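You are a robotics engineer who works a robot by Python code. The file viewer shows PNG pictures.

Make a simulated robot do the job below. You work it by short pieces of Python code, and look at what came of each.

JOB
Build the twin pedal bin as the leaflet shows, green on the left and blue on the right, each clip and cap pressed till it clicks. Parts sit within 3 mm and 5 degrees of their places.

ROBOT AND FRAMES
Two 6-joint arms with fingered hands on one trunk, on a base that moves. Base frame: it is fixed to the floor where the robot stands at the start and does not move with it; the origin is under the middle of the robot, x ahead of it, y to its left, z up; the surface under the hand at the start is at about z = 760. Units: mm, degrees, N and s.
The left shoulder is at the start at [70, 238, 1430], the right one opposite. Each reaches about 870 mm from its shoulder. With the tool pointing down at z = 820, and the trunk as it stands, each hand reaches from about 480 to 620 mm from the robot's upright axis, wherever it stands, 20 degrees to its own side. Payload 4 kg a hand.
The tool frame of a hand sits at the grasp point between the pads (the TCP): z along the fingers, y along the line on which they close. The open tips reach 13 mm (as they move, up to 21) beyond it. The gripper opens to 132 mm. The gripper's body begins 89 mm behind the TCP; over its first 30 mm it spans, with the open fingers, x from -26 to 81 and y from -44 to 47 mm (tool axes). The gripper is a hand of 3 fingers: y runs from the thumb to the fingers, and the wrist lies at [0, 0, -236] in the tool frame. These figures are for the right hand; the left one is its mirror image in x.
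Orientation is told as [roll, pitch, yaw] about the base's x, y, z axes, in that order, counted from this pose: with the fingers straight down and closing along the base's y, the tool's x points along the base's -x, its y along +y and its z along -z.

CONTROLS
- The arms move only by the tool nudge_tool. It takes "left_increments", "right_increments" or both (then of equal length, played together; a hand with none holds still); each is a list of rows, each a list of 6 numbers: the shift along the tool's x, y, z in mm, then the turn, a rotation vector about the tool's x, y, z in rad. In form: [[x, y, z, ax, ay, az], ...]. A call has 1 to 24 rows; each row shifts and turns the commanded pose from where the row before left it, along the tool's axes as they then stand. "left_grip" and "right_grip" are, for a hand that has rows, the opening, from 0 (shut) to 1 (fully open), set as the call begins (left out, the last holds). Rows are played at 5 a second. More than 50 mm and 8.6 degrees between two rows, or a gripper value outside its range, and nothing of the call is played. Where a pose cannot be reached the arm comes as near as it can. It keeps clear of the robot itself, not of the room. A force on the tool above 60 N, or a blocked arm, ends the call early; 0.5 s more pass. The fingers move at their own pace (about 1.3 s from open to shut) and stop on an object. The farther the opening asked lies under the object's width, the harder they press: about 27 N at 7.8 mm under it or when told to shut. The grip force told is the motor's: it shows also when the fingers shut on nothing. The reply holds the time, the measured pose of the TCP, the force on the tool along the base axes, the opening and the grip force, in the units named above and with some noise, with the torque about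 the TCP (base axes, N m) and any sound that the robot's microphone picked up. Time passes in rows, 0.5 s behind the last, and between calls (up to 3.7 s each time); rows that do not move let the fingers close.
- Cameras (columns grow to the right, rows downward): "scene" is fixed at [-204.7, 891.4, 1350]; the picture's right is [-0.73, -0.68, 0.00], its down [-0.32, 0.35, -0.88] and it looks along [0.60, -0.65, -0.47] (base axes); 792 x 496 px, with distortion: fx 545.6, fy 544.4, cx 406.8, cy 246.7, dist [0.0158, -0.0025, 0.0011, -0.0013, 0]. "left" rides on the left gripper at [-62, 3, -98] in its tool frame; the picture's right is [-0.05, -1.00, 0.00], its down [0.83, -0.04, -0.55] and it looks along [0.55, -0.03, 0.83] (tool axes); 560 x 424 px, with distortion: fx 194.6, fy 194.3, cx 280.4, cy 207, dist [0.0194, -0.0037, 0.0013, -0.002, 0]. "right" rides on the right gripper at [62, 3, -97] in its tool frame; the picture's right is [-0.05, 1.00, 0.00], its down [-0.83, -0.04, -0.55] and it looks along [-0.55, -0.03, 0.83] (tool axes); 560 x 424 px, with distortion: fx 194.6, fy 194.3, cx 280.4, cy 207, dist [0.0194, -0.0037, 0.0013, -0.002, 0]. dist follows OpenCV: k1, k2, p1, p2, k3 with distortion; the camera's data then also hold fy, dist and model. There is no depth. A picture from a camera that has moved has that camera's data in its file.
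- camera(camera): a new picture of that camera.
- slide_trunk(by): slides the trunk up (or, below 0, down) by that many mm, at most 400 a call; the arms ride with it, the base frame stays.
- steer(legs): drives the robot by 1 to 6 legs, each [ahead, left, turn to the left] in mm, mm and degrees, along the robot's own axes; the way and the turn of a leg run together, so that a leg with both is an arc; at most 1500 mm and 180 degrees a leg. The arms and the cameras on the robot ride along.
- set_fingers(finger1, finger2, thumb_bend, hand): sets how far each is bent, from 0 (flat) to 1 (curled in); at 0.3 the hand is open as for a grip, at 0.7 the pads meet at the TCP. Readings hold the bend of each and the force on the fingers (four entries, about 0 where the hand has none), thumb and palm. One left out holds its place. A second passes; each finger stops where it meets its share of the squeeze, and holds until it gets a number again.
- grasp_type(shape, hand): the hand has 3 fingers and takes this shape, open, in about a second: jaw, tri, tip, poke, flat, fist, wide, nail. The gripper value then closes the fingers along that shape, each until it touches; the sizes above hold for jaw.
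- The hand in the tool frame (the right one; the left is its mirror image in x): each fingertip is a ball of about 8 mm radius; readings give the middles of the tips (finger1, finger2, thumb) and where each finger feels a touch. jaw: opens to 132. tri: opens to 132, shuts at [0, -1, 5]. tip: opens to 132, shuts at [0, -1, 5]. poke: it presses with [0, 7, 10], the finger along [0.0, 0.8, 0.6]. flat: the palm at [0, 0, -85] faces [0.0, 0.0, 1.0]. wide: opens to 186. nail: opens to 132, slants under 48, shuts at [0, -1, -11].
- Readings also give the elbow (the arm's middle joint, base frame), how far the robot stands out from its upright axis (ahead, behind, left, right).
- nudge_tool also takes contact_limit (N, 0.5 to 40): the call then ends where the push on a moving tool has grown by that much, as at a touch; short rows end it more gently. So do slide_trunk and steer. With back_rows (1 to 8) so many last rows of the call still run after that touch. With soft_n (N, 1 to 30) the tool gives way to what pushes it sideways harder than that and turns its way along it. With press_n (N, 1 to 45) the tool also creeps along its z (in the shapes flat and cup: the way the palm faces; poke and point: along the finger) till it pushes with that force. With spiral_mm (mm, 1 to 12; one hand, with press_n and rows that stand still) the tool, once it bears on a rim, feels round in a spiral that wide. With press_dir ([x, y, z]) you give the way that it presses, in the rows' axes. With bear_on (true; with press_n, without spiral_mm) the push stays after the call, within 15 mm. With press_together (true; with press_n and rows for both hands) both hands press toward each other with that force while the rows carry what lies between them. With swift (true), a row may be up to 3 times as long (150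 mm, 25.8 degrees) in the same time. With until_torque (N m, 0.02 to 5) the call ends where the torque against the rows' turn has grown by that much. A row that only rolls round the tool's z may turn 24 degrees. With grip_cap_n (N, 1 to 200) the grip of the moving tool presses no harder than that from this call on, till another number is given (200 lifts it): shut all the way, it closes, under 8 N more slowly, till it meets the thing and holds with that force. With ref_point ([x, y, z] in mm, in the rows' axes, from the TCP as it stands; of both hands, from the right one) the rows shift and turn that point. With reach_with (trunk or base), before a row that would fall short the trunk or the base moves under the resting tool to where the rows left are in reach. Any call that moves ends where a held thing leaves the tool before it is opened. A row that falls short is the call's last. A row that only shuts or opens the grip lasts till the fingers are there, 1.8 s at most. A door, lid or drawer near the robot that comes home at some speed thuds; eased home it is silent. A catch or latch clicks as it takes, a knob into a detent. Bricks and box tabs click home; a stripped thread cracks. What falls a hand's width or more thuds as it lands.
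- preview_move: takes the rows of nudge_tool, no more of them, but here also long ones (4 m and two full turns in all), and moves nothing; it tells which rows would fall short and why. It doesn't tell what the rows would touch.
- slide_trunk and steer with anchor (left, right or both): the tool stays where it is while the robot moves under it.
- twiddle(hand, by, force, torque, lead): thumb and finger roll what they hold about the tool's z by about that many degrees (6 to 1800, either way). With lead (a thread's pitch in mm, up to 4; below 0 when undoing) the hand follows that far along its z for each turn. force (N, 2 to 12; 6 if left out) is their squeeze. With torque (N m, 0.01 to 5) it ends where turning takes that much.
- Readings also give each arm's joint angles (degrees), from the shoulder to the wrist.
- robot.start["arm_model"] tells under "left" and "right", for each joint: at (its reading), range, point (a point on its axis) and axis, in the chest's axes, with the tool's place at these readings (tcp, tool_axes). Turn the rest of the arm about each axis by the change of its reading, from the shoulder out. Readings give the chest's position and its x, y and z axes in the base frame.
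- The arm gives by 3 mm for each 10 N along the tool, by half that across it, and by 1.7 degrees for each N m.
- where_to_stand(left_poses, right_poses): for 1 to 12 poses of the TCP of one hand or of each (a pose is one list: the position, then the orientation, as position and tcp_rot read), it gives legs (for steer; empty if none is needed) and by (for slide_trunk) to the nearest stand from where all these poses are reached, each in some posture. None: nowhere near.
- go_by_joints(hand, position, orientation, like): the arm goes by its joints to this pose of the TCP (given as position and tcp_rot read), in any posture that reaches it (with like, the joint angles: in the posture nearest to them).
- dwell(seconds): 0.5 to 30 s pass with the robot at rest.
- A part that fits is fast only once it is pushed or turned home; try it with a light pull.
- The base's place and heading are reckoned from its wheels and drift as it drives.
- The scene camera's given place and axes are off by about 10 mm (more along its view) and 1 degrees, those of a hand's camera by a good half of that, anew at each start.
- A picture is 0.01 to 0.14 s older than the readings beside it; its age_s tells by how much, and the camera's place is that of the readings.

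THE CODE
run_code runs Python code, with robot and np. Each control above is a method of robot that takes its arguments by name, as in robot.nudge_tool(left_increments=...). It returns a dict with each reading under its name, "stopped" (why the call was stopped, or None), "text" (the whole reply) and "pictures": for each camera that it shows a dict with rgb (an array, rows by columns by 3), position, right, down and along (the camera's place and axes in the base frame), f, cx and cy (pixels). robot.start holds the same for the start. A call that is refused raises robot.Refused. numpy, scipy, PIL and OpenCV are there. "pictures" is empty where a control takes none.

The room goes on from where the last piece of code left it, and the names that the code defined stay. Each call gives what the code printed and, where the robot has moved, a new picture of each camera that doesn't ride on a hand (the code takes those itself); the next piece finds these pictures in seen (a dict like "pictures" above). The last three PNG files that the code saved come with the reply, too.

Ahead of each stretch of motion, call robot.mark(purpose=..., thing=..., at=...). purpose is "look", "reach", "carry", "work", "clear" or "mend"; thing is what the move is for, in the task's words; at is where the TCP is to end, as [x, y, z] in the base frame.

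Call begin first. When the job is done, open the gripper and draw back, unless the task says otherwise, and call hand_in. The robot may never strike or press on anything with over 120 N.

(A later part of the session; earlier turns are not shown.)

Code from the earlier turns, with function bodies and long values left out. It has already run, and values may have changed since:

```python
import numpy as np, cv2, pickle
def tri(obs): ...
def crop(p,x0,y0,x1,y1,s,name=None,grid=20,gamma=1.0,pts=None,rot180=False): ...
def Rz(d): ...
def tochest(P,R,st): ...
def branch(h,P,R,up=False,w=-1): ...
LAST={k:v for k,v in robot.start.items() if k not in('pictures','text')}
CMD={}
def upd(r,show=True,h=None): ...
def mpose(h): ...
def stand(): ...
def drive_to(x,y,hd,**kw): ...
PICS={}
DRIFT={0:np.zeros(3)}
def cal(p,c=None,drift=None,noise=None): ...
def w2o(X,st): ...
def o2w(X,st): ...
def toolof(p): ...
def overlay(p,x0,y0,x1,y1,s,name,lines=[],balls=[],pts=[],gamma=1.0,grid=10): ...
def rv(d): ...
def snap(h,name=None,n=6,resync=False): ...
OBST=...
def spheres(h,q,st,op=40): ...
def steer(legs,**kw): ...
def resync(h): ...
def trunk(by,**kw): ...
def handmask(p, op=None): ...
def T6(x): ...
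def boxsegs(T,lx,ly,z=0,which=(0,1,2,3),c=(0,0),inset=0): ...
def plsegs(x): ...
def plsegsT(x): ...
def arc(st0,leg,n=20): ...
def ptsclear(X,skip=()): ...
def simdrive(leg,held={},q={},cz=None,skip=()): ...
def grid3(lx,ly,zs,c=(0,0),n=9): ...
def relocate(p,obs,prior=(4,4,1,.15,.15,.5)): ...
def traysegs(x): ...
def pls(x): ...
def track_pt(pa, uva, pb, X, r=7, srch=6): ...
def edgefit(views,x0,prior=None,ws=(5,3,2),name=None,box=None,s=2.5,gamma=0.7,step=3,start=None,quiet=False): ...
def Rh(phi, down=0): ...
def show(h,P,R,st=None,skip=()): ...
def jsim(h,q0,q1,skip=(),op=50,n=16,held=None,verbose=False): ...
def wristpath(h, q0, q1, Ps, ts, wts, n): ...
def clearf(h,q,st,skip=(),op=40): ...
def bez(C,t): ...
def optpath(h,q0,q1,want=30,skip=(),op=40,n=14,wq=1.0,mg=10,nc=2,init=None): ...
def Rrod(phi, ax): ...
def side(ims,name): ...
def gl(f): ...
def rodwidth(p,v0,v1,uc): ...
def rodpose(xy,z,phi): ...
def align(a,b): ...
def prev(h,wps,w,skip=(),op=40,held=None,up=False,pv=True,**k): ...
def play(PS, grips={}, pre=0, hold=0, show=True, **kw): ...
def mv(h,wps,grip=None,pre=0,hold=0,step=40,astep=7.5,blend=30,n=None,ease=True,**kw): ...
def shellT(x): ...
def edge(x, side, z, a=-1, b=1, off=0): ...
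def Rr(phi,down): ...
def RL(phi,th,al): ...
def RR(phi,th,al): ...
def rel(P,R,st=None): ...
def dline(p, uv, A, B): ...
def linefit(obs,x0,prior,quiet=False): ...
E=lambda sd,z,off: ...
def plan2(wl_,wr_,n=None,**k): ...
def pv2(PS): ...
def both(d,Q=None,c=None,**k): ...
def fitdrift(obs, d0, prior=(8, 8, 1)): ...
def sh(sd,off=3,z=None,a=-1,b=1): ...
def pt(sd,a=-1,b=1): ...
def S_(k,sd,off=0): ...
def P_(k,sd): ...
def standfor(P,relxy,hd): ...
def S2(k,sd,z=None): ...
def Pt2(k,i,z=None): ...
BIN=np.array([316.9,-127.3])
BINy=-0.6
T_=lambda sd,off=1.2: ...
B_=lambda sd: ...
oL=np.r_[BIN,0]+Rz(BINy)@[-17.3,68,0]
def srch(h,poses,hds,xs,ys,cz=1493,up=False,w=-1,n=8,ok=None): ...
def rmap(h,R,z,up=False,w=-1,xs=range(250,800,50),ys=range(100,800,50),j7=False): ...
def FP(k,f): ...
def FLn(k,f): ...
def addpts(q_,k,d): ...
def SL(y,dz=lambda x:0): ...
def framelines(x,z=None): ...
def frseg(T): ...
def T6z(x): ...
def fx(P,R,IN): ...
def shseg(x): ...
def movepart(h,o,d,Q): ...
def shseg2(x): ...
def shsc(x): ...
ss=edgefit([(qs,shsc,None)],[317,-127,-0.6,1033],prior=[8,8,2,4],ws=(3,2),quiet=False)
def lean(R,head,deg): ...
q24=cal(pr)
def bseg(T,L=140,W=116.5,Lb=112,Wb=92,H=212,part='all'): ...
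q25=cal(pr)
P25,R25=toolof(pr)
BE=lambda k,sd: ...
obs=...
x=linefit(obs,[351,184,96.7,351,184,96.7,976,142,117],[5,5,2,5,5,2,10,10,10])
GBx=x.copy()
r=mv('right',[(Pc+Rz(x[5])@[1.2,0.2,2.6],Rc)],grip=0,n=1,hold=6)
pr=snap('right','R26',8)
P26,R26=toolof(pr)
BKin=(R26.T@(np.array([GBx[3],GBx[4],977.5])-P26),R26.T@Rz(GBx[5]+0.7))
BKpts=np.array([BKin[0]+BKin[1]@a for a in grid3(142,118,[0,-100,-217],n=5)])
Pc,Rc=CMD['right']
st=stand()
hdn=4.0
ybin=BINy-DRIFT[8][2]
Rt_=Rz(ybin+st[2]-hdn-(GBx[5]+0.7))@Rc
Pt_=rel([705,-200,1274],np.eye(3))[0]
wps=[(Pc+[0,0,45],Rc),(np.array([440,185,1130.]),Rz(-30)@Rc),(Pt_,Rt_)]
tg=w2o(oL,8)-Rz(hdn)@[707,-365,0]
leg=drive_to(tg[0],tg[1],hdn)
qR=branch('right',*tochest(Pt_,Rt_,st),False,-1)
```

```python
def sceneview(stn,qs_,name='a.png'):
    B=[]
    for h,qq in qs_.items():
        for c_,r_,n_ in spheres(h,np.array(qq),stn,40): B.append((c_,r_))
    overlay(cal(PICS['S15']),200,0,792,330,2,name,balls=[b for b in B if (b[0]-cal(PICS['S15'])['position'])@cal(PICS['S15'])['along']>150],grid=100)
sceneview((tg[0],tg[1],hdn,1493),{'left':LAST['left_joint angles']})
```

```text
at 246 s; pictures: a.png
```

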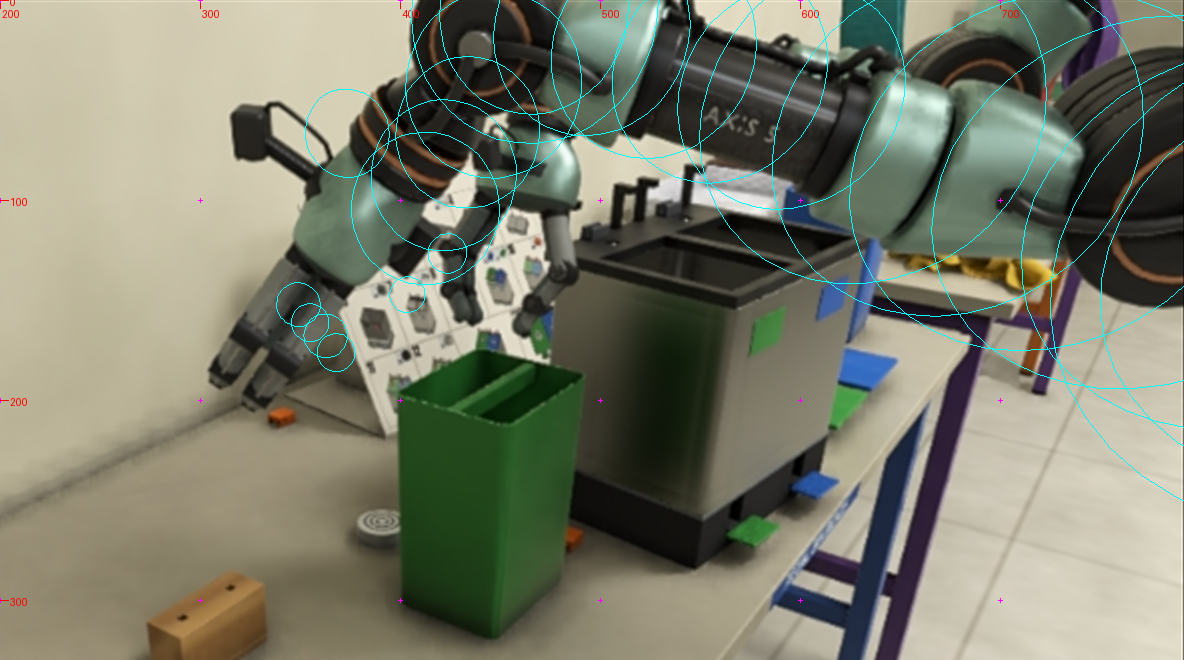

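```python
robot.mark(purpose='carry',thing='green bucket',at=Pt_.round().tolist())
r=mv('right',wps,step=32,astep=6.5,blend=40,hold=1)
p_=snap('right','R27',4)
r=steer([leg]); ST=9; DRIFT[9]=DRIFT[8].copy()
pr=snap('right','R28',8); s=snap('scene','S16',10)
crop(pr,0,0,560,424,2.4,'a.png',20,0.6); crop(s,420,0,660,180,5,'b.png',10,0.6);
```

```text
right t 248.6 pos [ 482.5  201.6 1273.9] err [-1.8   0.61 -0.1 ] [0.  0.1 0.2] F [0.1, -0.6, -2.2] M [0.0, 0.01, -0.01] w 5.3 ff [12.8, 12.2, 0.0, 0.1, 25.0, 0.1] q [53.8, -6.1, 0.0, 73.4, -7.6, -105.4, 96.9] [[10.6, 5.2, 4.9], [-12.0, 5.4, 5.9], [0.1, -4.6, 3.9]]
R27 tool [ 484.81  202.66 1274.44] [  -0.13   21.73 -152.24] minus cmd [0.51 1.67 0.44]
time: 251.1 | left_position: [270.8, 421.6, 1102.7] | left_tcp_rot: [-8.7, -35.1, 5.0] | left_force: [-0.6, -0.4, 0.1] | left_moment: [0.01, 0.01, 0.03] | left_gripper_width: 44.9 | left_grasp_force: 0.0 | left_finger forces: [0.1, 0.0, 0.0, 0.1, 0.1, 0.0] | left_fingertips: [[-12.2, 29.7, 5.1], [12.4, 29.7, 5.3], [0.0, -31.8, 3.6]] | left_joint angles: [31.7, -8.7, 0.0, 73.7, -0.9, -69.9, 91.0] | right_position: [284.9, 82.6, 1272.1] | right_tcp_rot: [-0.2, 22.0, 177.0] | right_force: [-0.3, -0.3, -2.3] | right_moment: [-0.01, -0.04, 0.01] | right_gripper_width: 5.4 | right_grasp_force: 26.8 | right_finger forces: [12.8, 13.2, 0.0, 0.1, 25.9, 0.0] | right_fingertips: [[11.3, 9.7, 5.0], [-11.9, 9.6, 4.6], [0.5, -11.5, 3.8]] | right_touch: [[10.5, 4.6, 4.7], [-11.8, 5.4, 5.0], [-0.1, -5.9, 3.9]] | right_joint angles: [53.4, -6.2, 0.0, 73.9, -8.1, -105.1, 97.2] | robot x, y, heading: [-439.6, 244.8, 3.3] | chest position: [-426.7, 239.1, 1492.8]
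   left meas-cmd [ 5.5   1.67 -0.23] [0.07 0.   0.39]
   right meas-cmd [ 9.16 -3.11 -1.9 ] [ 0.19 -0.01  0.08]
R28 tool [ 285.67   82.16 1272.  ] [ -0.06  22.09 177.08] minus cmd [ 9.93 -3.56 -2.  ]
at 251 s; pictures: scene, a.png, b.png
```

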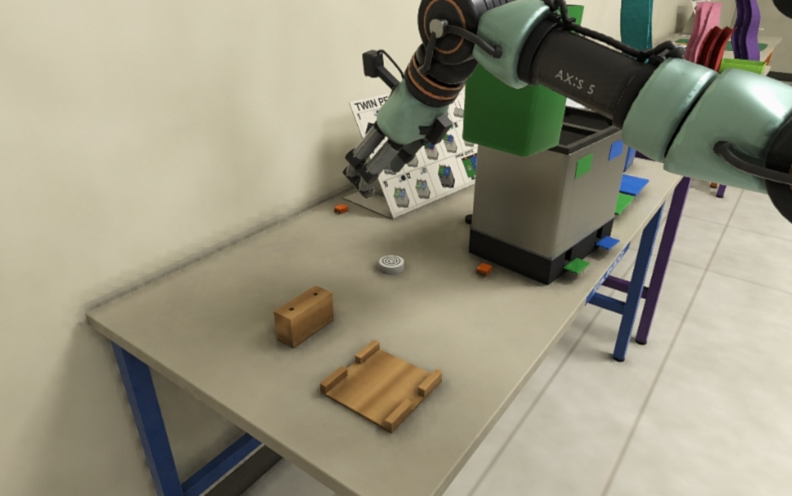

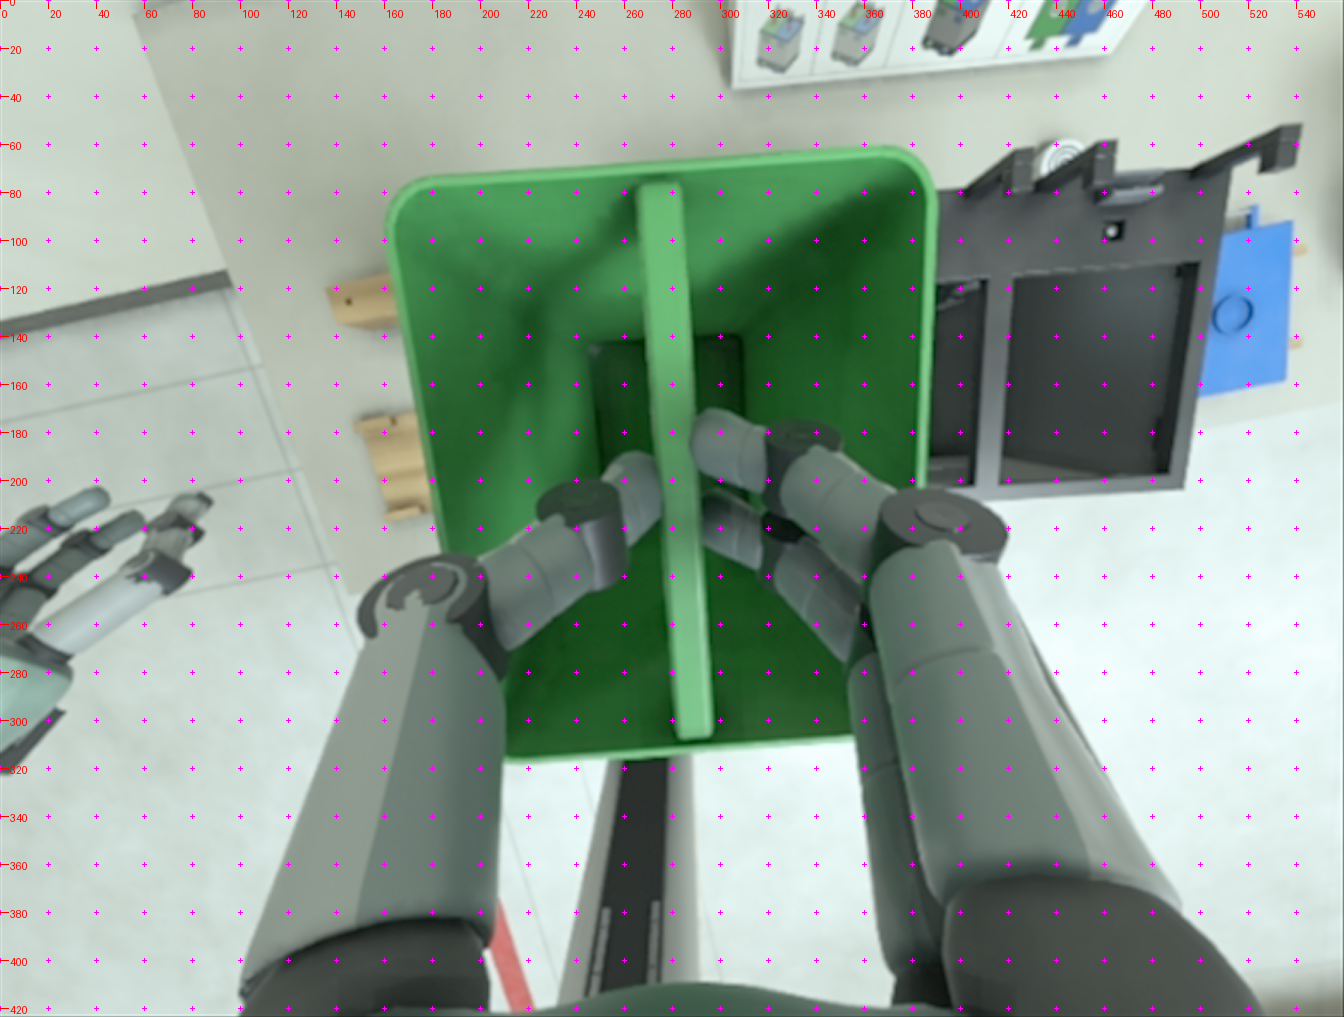

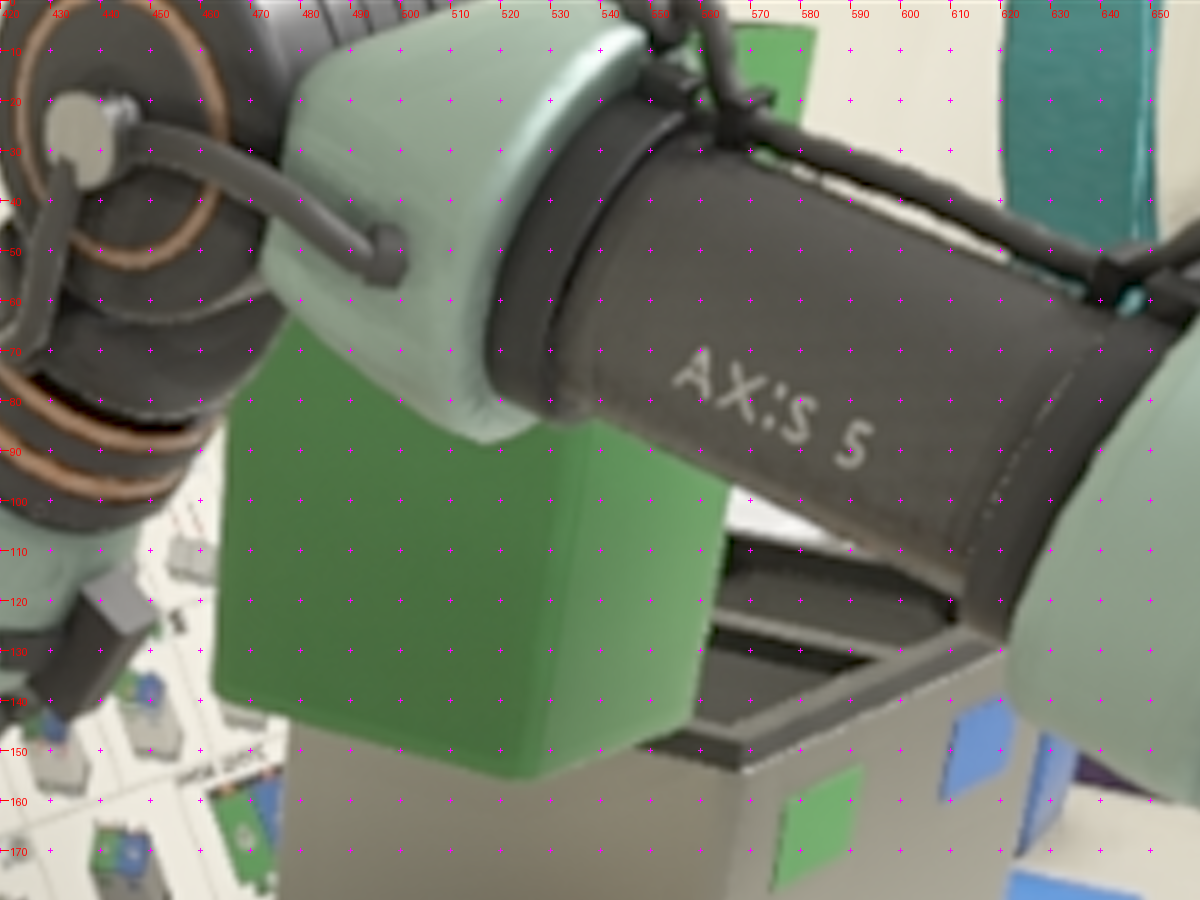

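```python
r=upd(robot.dwell(seconds=0.8),False); print(mpose('right')[0]-CMD['right'][0],r['chest position'])
pr=snap('right','R28',8); s=snap('scene','S16',10); q28=cal(pr); P28,R28=toolof(pr)
crop(pr,380,40,560,220,7,'a.png',10,0.6); side([crop(PICS[k],235,125,325,215,8,None,10,0.45) for k in ('R26','R28')],'b.png')
```

```text
[ 7.86 -1.21 -0.5 ] [-428.1, 241.8, 1493.5]
R28 tool [ 284.68   85.76 1274.08] [ -0.09  22.14 176.94] minus cmd [8.94 0.05 0.08]
at 252 s; pictures: scene, a.png, b.png
```

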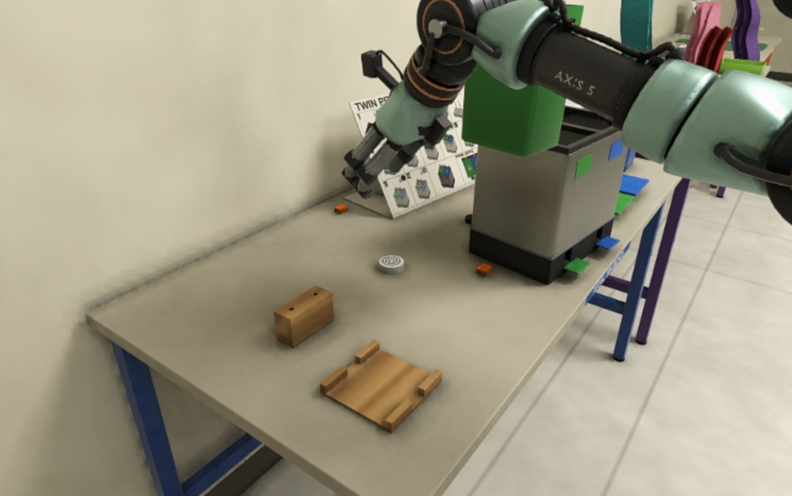

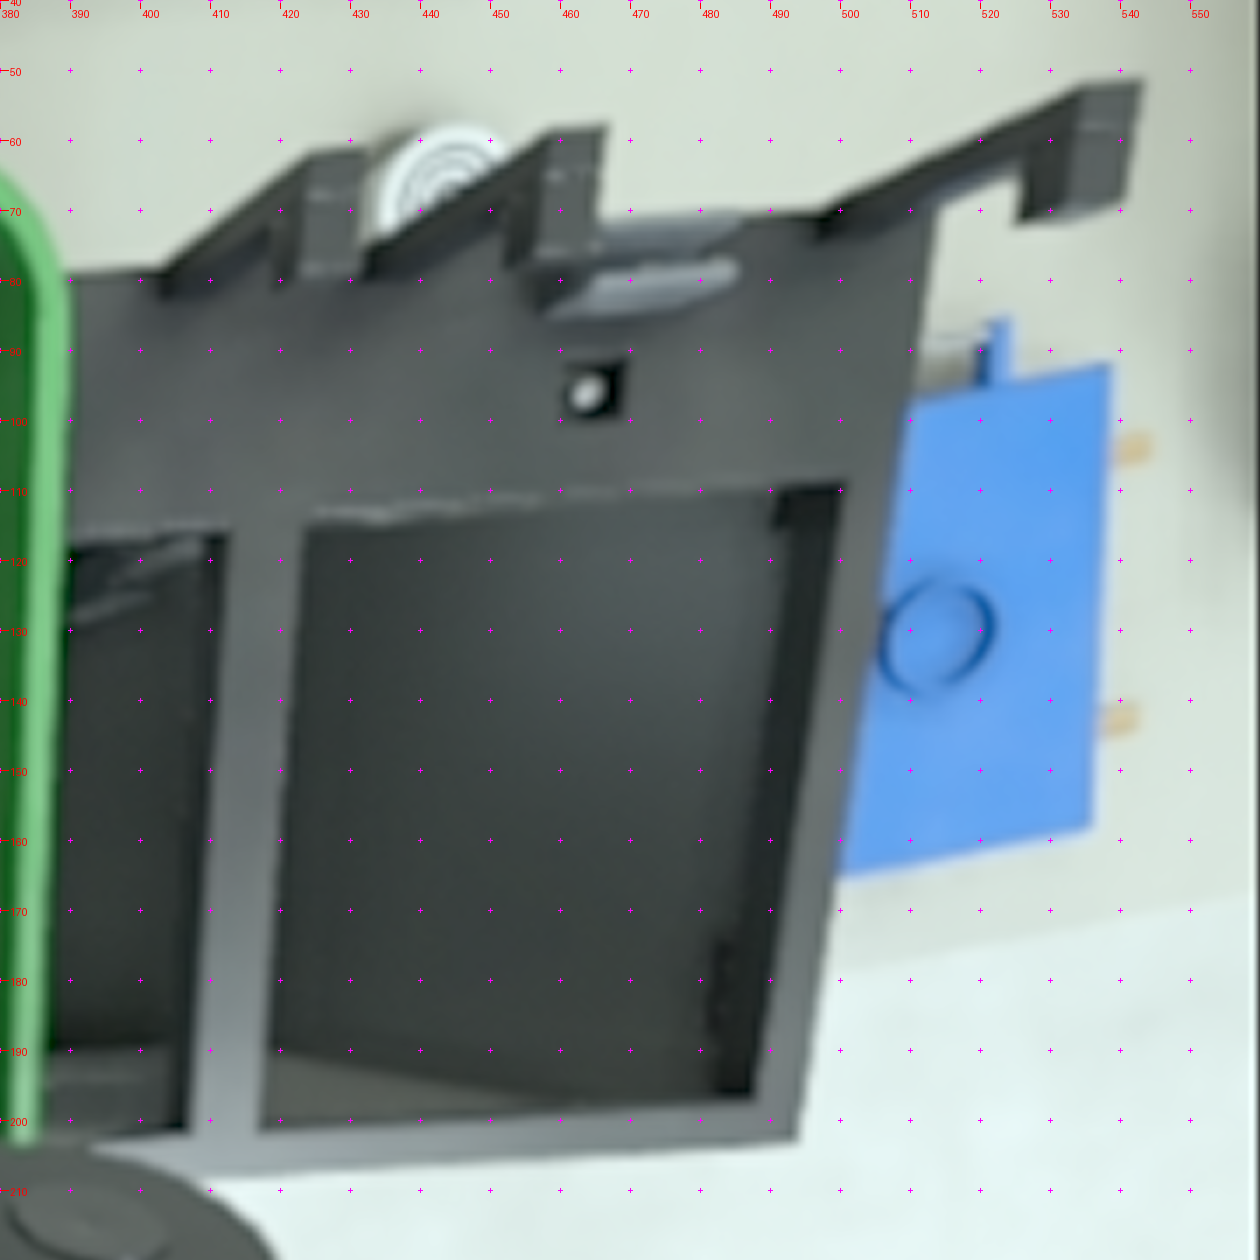

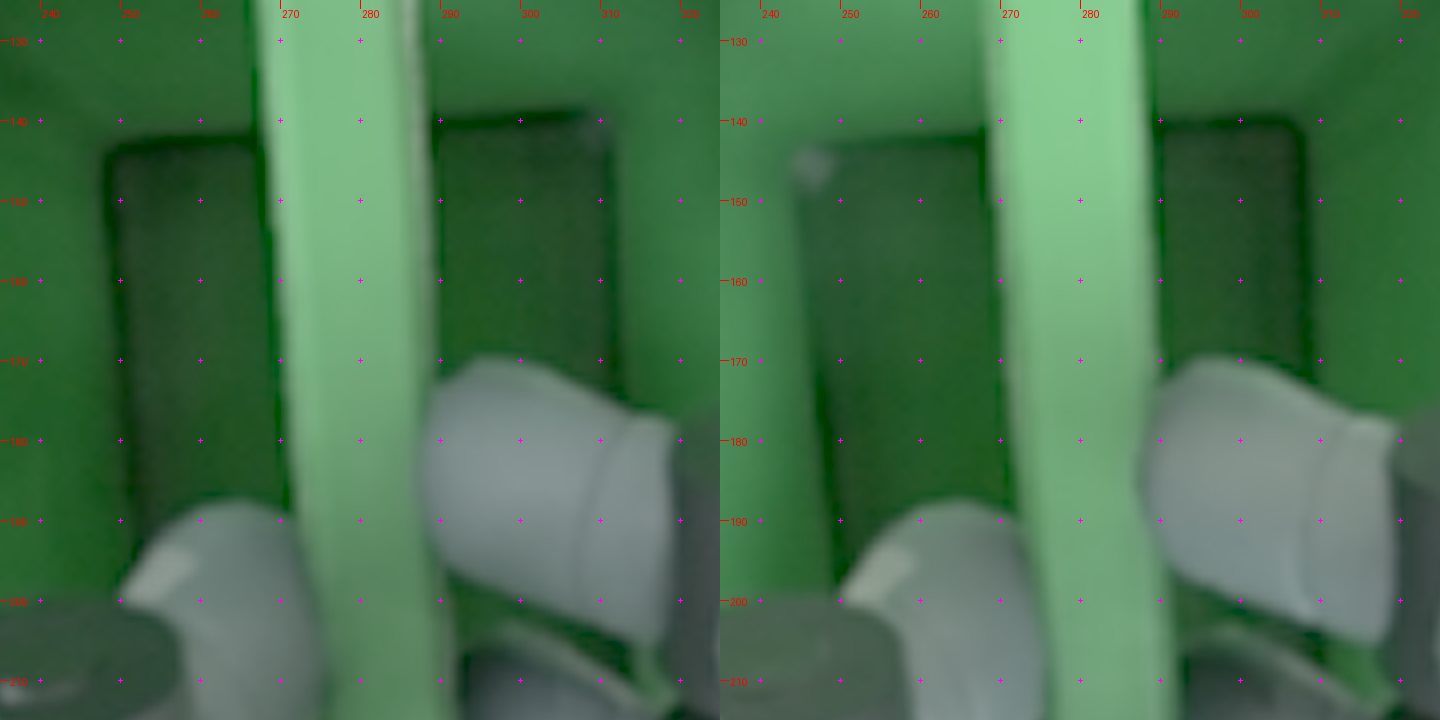

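```python
ZF=1044
def FPt(f): return lambda x:shellT(x[:3])([*f(x),x[3]])
obs=[(q28,FPt(lambda x:(55,-8)),[(423.3,113.5)]),(q28,FPt(lambda x:(55,-128.6)),[(501,108.6)]),(q28,FPt(lambda x:(x[4],-128.6)),[(487.7,196.8)]),(q28,FPt(lambda x:(x[4],-8)),[(416.8,201.6)]),(q28,FPt(lambda x:(55,8)),[(412.8,115)]),(q28,FPt(lambda x:(x[4],8)),[(407,202)]),
 (q28,FPt(lambda x:(x[5],-140)),[(494,203)]),(q28,FPt(lambda x:(109.8,-140)),[(514,68.7)]),(q28,FPt(lambda x:(77.5,-70)),[(464.7,95.5)])]
xF=linefit(obs,[315,-130,-1.5,ZF,-87,-100],[15,15,3,1.5,4,4])
def bobs(q_,d):
    Ln=lambda a,b:(lambda x:(T6z(x)(a(x)),T6z(x)(b(x))))
    m=dict(B=Ln(lambda x:(70.9,-50,0),lambda x:(70.9,50,0)),F=Ln(lambda x:(-70.9,-50,0),lambda x:(-70.9,50,0)),L=Ln(lambda x:(-60,59,0),lambda x:(60,59,0)),R=Ln(lambda x:(-60,-59,0),lambda x:(60,-59,0)),
      fB=Ln(lambda x:(FLX,-45,-214),lambda x:(FLX,45,-214)),fL=Ln(lambda x:(-60,FLY,-214),lambda x:(60,FLY,-214)),fR=Ln(lambda x:(-60,-FLY,-214),lambda x:(60,-FLY,-214)))
    return [(q_,m[k],v) for k,v in d.items()]
q26=cal(PICS['R26']); FLX,FLY=64,51
d26=dict(B=[(190,73),(360,60)],F=[(215,316.7),(350,311.2)],L=[(163,110),(182,220)],R=[(390,100),(385.3,180)],fB=[(258,142),(298,139.3)],fL=[(248.7,155),(250.7,185)],fR=[(311.8,150),(312.3,168)])
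x26=linefit(bobs(q26,d26),[351,185,977.5,0,0,97.3],[5,5,5,3,3,3])
crop(pr,150,50,410,330,4.6,'a.png',10,0.6);
```

```text
fit [ 314.08 -139.86   -2.02 1042.72  -89.02 -100.03] +- [0.46 0.96 0.17 1.09 0.82 1.09] res [-0.4, 0.6, 0.1, -0.7, 0.3, 0.4, -0.4, -0.3, -0.0, -0.0, 0.1, -0.1, -0.1, -0.0, 0.5, 0.0, -0.2, 0.1]
fit [351.56 184.58 977.98  -0.37   0.62  97.46] +- [0.21 0.22 0.21 0.16 0.13 0.18] res [-0.3, 0.7, 0.2, -1.1, 0.2, 0.4, 0.2, -0.7, 0.0, 0.2, 0.1, -0.7, -0.1, -0.1]
at 252 s; pictures: a.png
```

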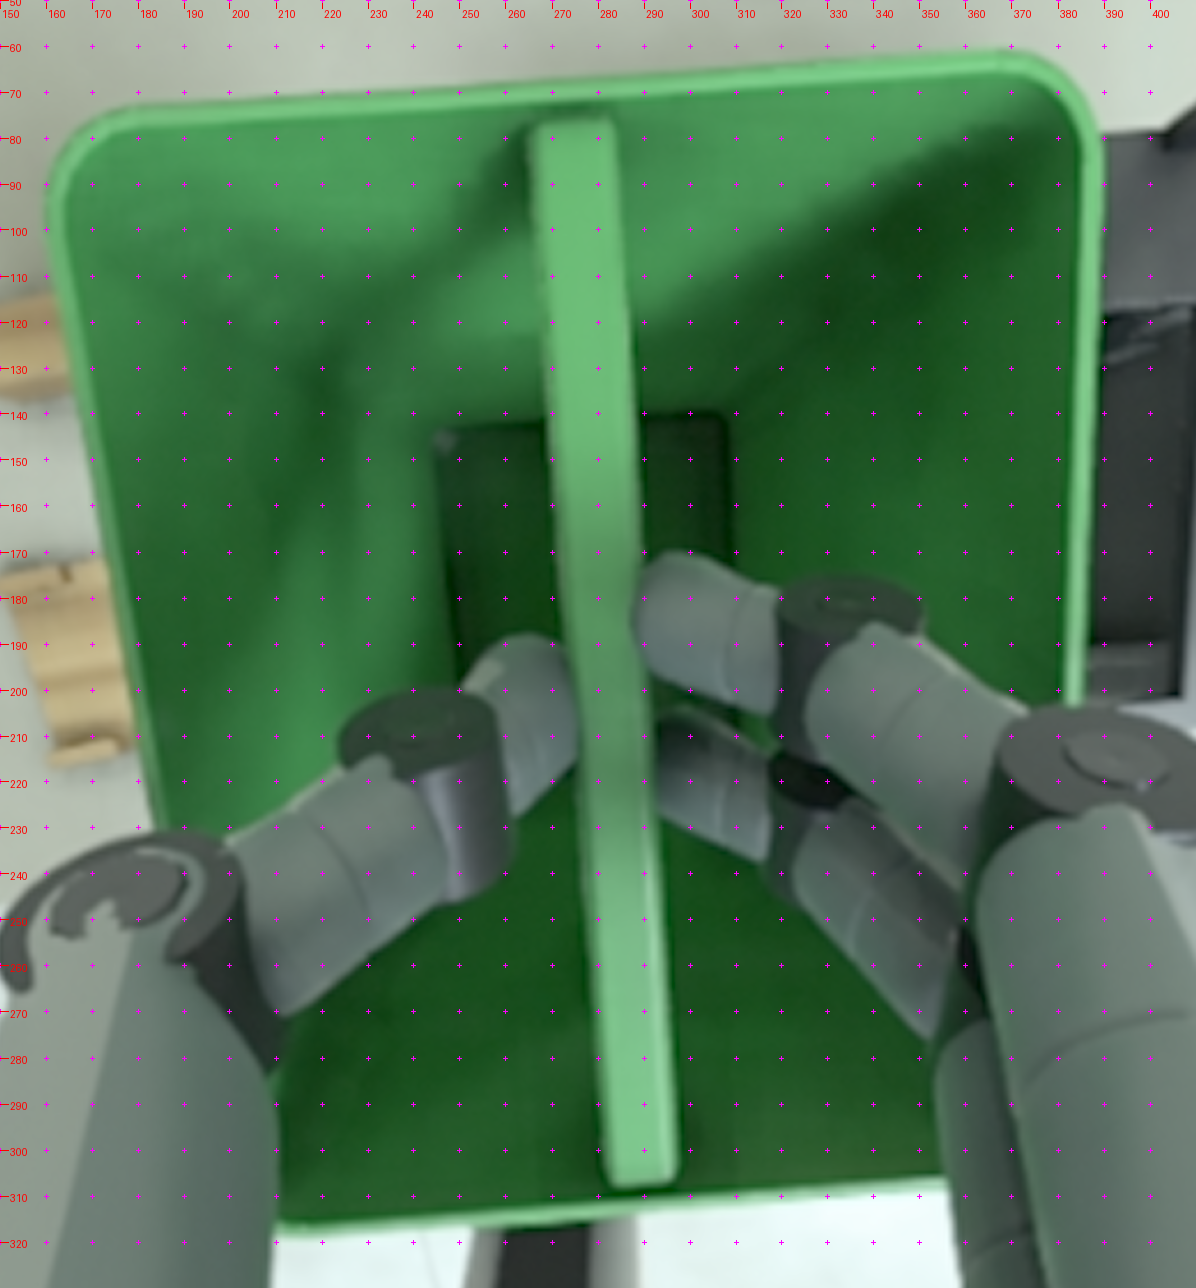

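```python
d25=dict(B=[(190,65.3),(360,54.2)],F=[(220,314.3),(360,310.7)],L=[(160,105),(180,230)],R=[(393.7,95),(387,185)],fB=[(258,139.7),(300,138)],fL=[(249.3,150),(251.5,180)],fR=[(313,148),(313.5,165)])
x25=linefit(bobs(q25,d25),[351,185,977.5,0,0,96.6],[5,5,5,3,3,3]); bias=Rz(-x25[5])@[x25[3],x25[4],0]; print('bias in bucket axes',bias)
d28=dict(B=[(190,72.2),(360,61)],F=[(215,318.5),(350,308.5)],L=[(161.8,110),(182,220)],R=[(389.5,100),(385.5,180)],fB=[(258,142.3),(298,140)],fL=[(245,155),(248.3,185)],fR=[(308.2,150),(308.8,168)])
x28=linefit(bobs(q28,d28),fx(P28,R28,BKin),[5,5,5,3,3,3])
tilt=np.r_[x28[3:5],0]-Rz(x28[5])@bias; print('tilt',tilt,'bottom',T6z(x28)([0,0,-217]))
op=shellT(xF[:3])([-17,68.3,0]); print('opening',op)
# scene check of the bottom
Tw=lambda a:o2w(rv(tilt)@Rz(x28[5])@np.array(a,float)+x28[:3],9)
DRIFT[9]=np.r_[BIN-(Rz(BINy-xF[2])@(np.r_[xF[:2],0]-[320,-125,0])+[320,-125,0])[:2],BINy-xF[2]]; print(DRIFT[9])
off=np.r_[ss[:2]-BIN,-0.6]
bx=lambda z,l,w:[Tw([a*l/2,b*w/2,z])+off for a,b in [(1,1),(-1,1),(-1,-1)]]
overlay(cal(s),440,60,620,180,7,'a.png',lines=[bx(-217,131,105)],gamma=0.6,grid=10)
```

```text
fit [351.   185.84 977.42  -0.1    0.14  96.6 ] +- [0.19 0.21 0.18 0.16 0.12 0.16] res [-0.5, 0.4, 0.5, -0.1, -0.1, -0.2, 0.6, -0.2, 0.0, -0.4, 0.0, -0.1, -0.4, -0.1]
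bias in bucket axes [0.15 0.09 0.  ]
fit [ 286.04   84.83 1279.05    2.39    0.1    -1.89] +- [0.2  0.2  0.18 0.12 0.16 0.16] res [-0.2, 0.2, 0.4, -0.1, -0.4, 0.3, 0.6, -0.3, -0.0, -0.4, -0.1, 0.1, -0.1, -0.2]
tilt [2.24 0.02 0.  ] bottom [ 285.65   93.86 1062.24]
opening [299.49 -71.01   0.  ]
[ 2.45 12.7   1.42]
at 252 s; pictures: a.png
```

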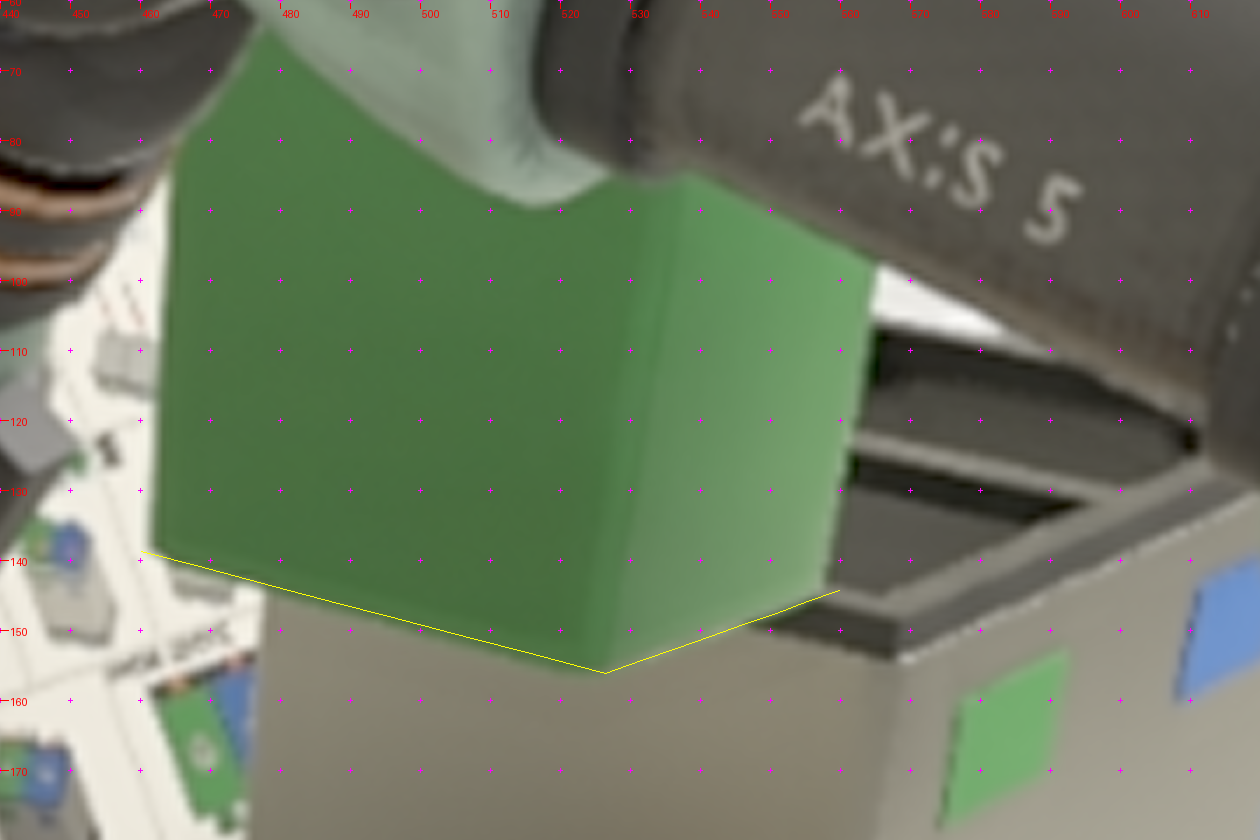

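```python
Q=Rz(xF[2]-x28[5])@rv(-tilt)
Pn,Rn=movepart('right',x28[:3],[op[0]-x28[0],op[1]-x28[1],-7],Q)
wps=[(Pn+[-3,40,6],Rn),(Pn,Rn)]
prev('right',wps+[(Pn+[0,0,-232],Rn)],-1,op=8,step=45,blend=5,skip=('table','bin'))
robot.mark(purpose='carry',thing='green bucket into the left opening',at=[298,-71,1036])
r=mv('right',wps,step=24,blend=15,hold=3)
pr=snap('right','R29',8); s=snap('scene','S17',10); q29=cal(pr); P29,R29=toolof(pr)
side([crop(pr,150,50,410,330,3.2,None,10,0.6),crop(pr,235,125,325,215,8,None,10,0.45)],'a.png'); crop(s,470,80,630,170,8,'b.png',10,0.6);
```

```text
[ 278.   64. 1274.] [  54.   -4.    0.   72.   -6. -104.   96.] 11 (223, 'posts', 'dist') 
[ 282.   21. 1273.] [  54.    2.    0.   72.   -2. -104.   94.] 11 (217, 'posts', 'dist') 
[ 285.  -21. 1273.] [  54.    7.    0.   71.    1. -103.   92.] 12 (215, 'posts', 'dist') 
[ 289.  -64. 1268.] [  55.   12.    0.   68.    5. -101.   90.] 14 (208, 'posts', 'dist') 
[ 289.  -70. 1229.] [ 51.  12.   0.  67.   6. -97.  90.] 18 (176, 'posts', 'dist') 
[ 289.  -70. 1186.] [ 48.  12.   0.  65.   6. -91.  90.] 24 (143, 'posts', 'dist') 
[ 289.  -70. 1143.] [ 45.  12.   0.  62.   6. -85.  90.] 30 (117, 'posts', 'dist') 
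[ 289.  -70. 1100.] [ 44.  11.   0.  57.   6. -79.  90.] 34 (102, 'posts', 'dist') 
[ 289.  -70. 1056.] [ 43.  11.   0.  49.   6. -71.  89.] 27 (101, 'posts', 'dist') 
[ 289.  -70. 1035.] [ 44.  10.   0.  45.   5. -67.  89.] 23 (92, 'posts', 'cam') 
10 every row is in reach
right fingertips at the last pose, as now bent (base frame): [[310.0, -82.0, 1035.0], [288.0, -81.0, 1026.0], [300.0, -60.0, 1031.0]]
right t 254.1 pos [ 296.4  -68.6 1266.6] err [ 7.2   1.71 -0.37] [ 0.2 -0.4  0.2] F [0.12, 0.06, -1.85] M [-0.01, 0.01, -0.03] w 5.4 ff [12.7, 13.1, 0.1, 0.0, 26.1, 0.0] q [53.9, 12.6, 0.0, 70.2, 6.5, -101.7, 90.0] [[10.6, 5.3, 4.6], [-12.2, 4.5, 5.7], [0.3, -5.0, 4.2]]
R29 tool [ 297.83  -68.91 1265.32] [  2.28  22.46 177.81] minus cmd [ 8.63  1.39 -1.65]
at 254 s; pictures: scene, a.png, b.png
```

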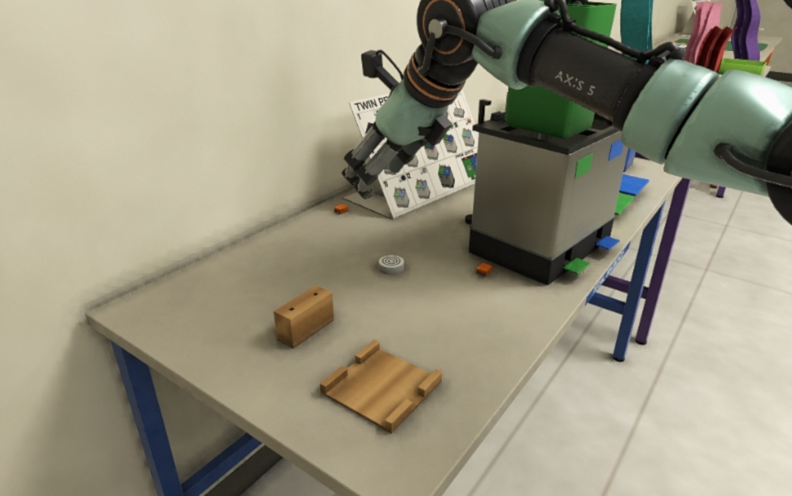

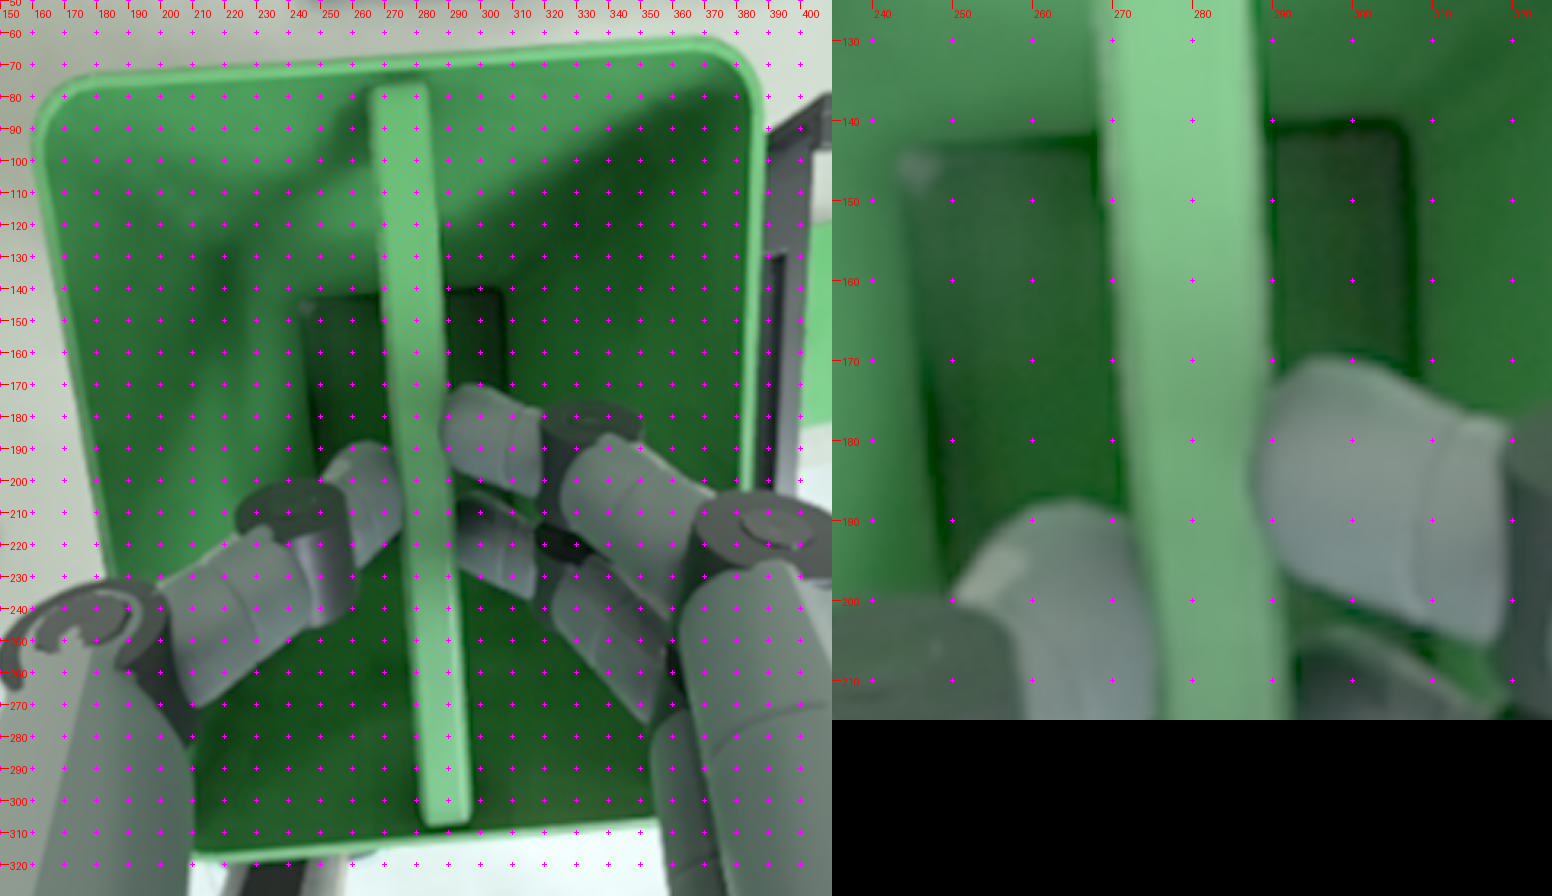

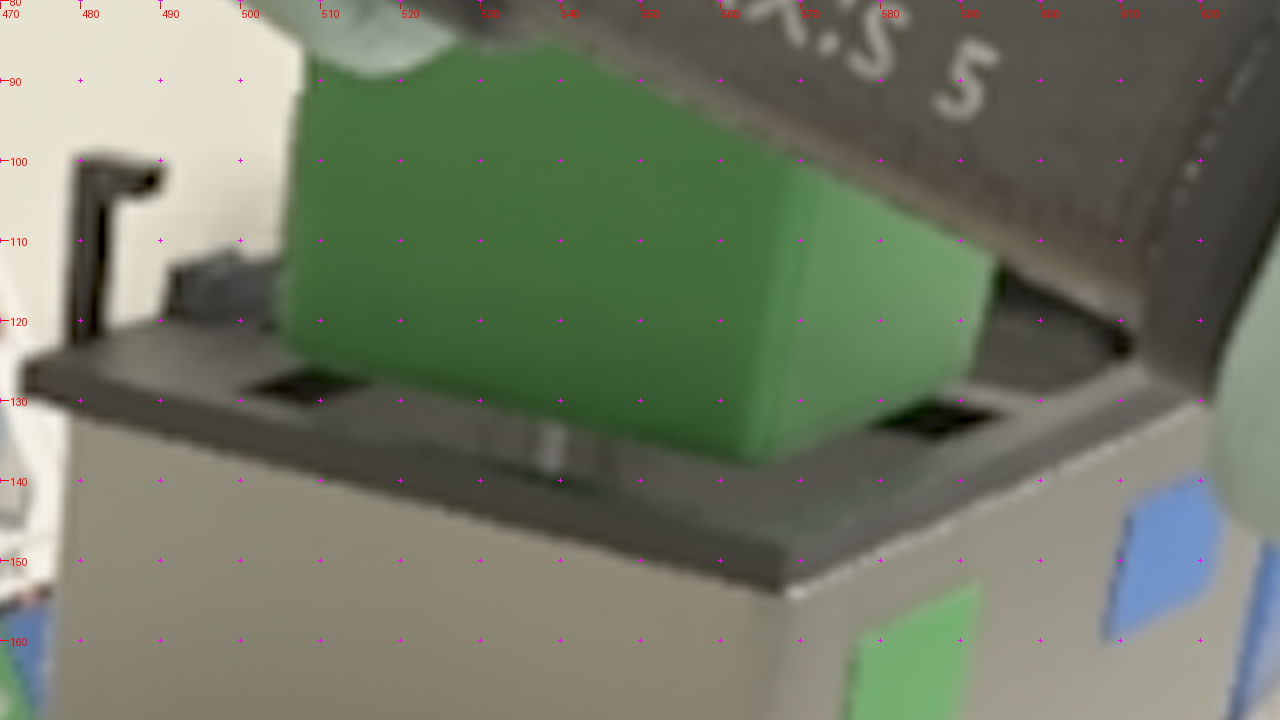

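```python
crop(pr,370,70,440,210,8,'a.png',10,0.6)
d29=dict(B=[(190,72.2),(360,61.3)],F=[(215,319),(350,308.5)],L=[(161.3,110),(181.7,220)],R=[(389,100),(385,180)],fB=[(258,142.5),(298,140.4)],fL=[(244.3,155),(247.6,185)],fR=[(307.4,150),(308,168)])
BKin=(R28.T@(x28[:3]-P28),R28.T@rv([x28[3],x28[4],0])@Rz(x28[5]))
x29=linefit(bobs(q29,d29),fx(P29,R29,BKin),[5,5,5,3,3,3]); tilt=np.r_[x29[3:5],0]-Rz(x29[5])@bias
bot=rv(tilt)@[0,0,-217]+x29[:3]; print('tilt',tilt,'rim',x29[:3],'bottom',bot,'opening',op)
Ts=lambda a,z:shellT(ss[:3])([a[0]-17,a[1]+68.3,z])
zb=bot[2]-xF[3]+ss[3]+11
overlay(cal(s),490,100,610,160,10,'b.png',lines=[[Ts((a*65.5,b*52.5),zb) for a,b in [(1,1),(-1,1),(-1,-1)]],[Ts((a*72,b*60.3),ss[3]+11) for a,b in [(1,1),(-1,1),(-1,-1)]]],gamma=0.6,grid=10)
```

```text
fit [ 299.14  -69.59 1270.35    0.47   -0.03   -1.88] +- [0.2  0.21 0.19 0.12 0.17 0.16] res [-0.2, 0.2, 0.4, -0.2, -0.5, 0.4, 0.6, -0.4, 0.0, -0.6, -0.0, 0.1, -0.2, -0.3]
tilt [ 0.32 -0.11  0.  ] rim [ 299.14  -69.59 1270.35] bottom [ 299.58  -68.39 1053.35] opening [299.49 -71.01   0.  ]
at 254 s; pictures: a.png, b.png
```

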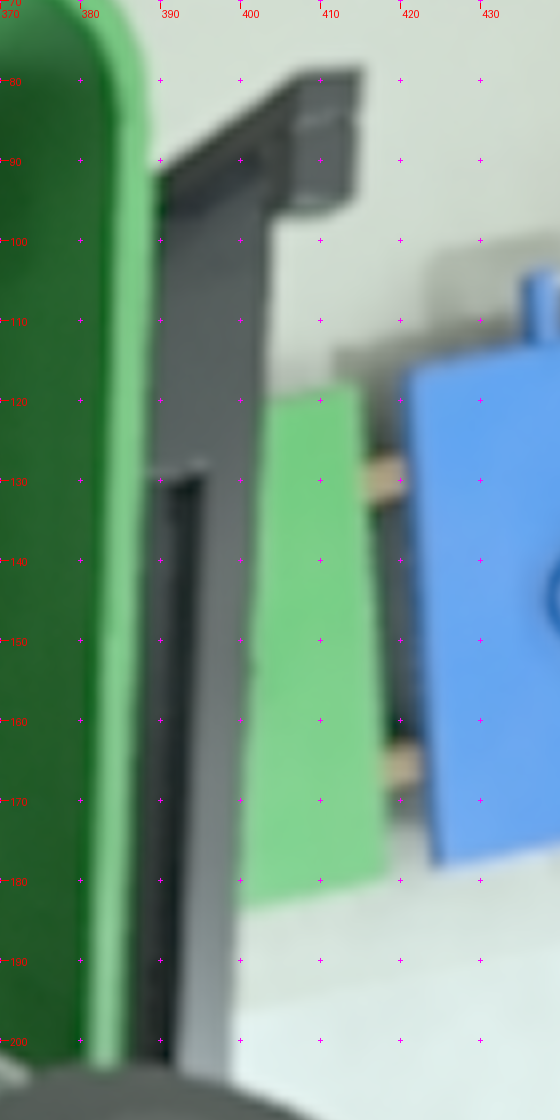

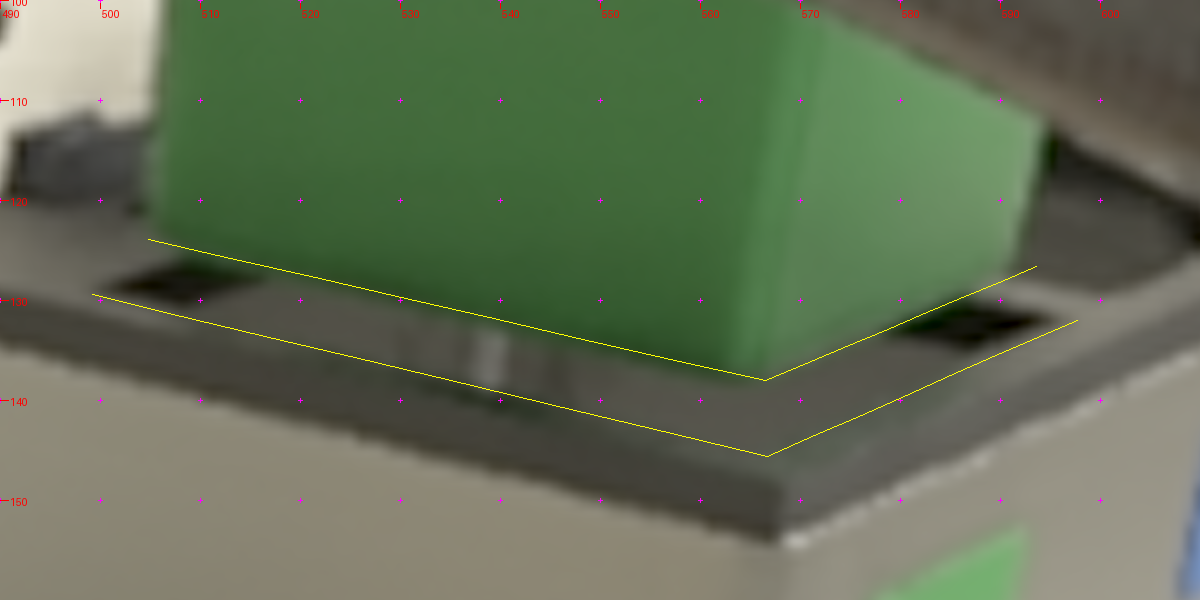

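```python
Pn,Rn=movepart('right',x29[:3],[0.2,-1.6,-165],rv([-0.3,0,-0.1]))
r=mv('right',[(Pn+[0,0,157],Rn),(Pn,Rn)],step=20,blend=4,hold=2)
pr=snap('right','R30',8); s=snap('scene','S18',8); q30=cal(pr); P30,R30=toolof(pr)
crop(pr,120,0,560,340,3,'a.png',10,0.6);
```

```text
right t 256.8 pos [ 297.9  -72.1 1102.6] err [ 8.5  -0.17  0.64] [-0.2 -0.3  0.4] F [-0.14, -0.01, -2.09] M [0.04, 0.0, 0.0] w 5.4 ff [12.8, 13.2, 0.0, 0.0, 26.0, 0.0] q [42.8, 11.3, 0.0, 59.4, 5.7, -80.0, 90.0] [[11.2, 4.9, 5.2], [-12.0, 4.7, 5.3], [0.3, -5.5, 3.4]]
R30 tool [ 297.35  -70.76 1101.1 ] [  3.    22.3  178.18] minus cmd [ 7.95  1.18 -0.87]
at 257 s; pictures: scene, a.png
```

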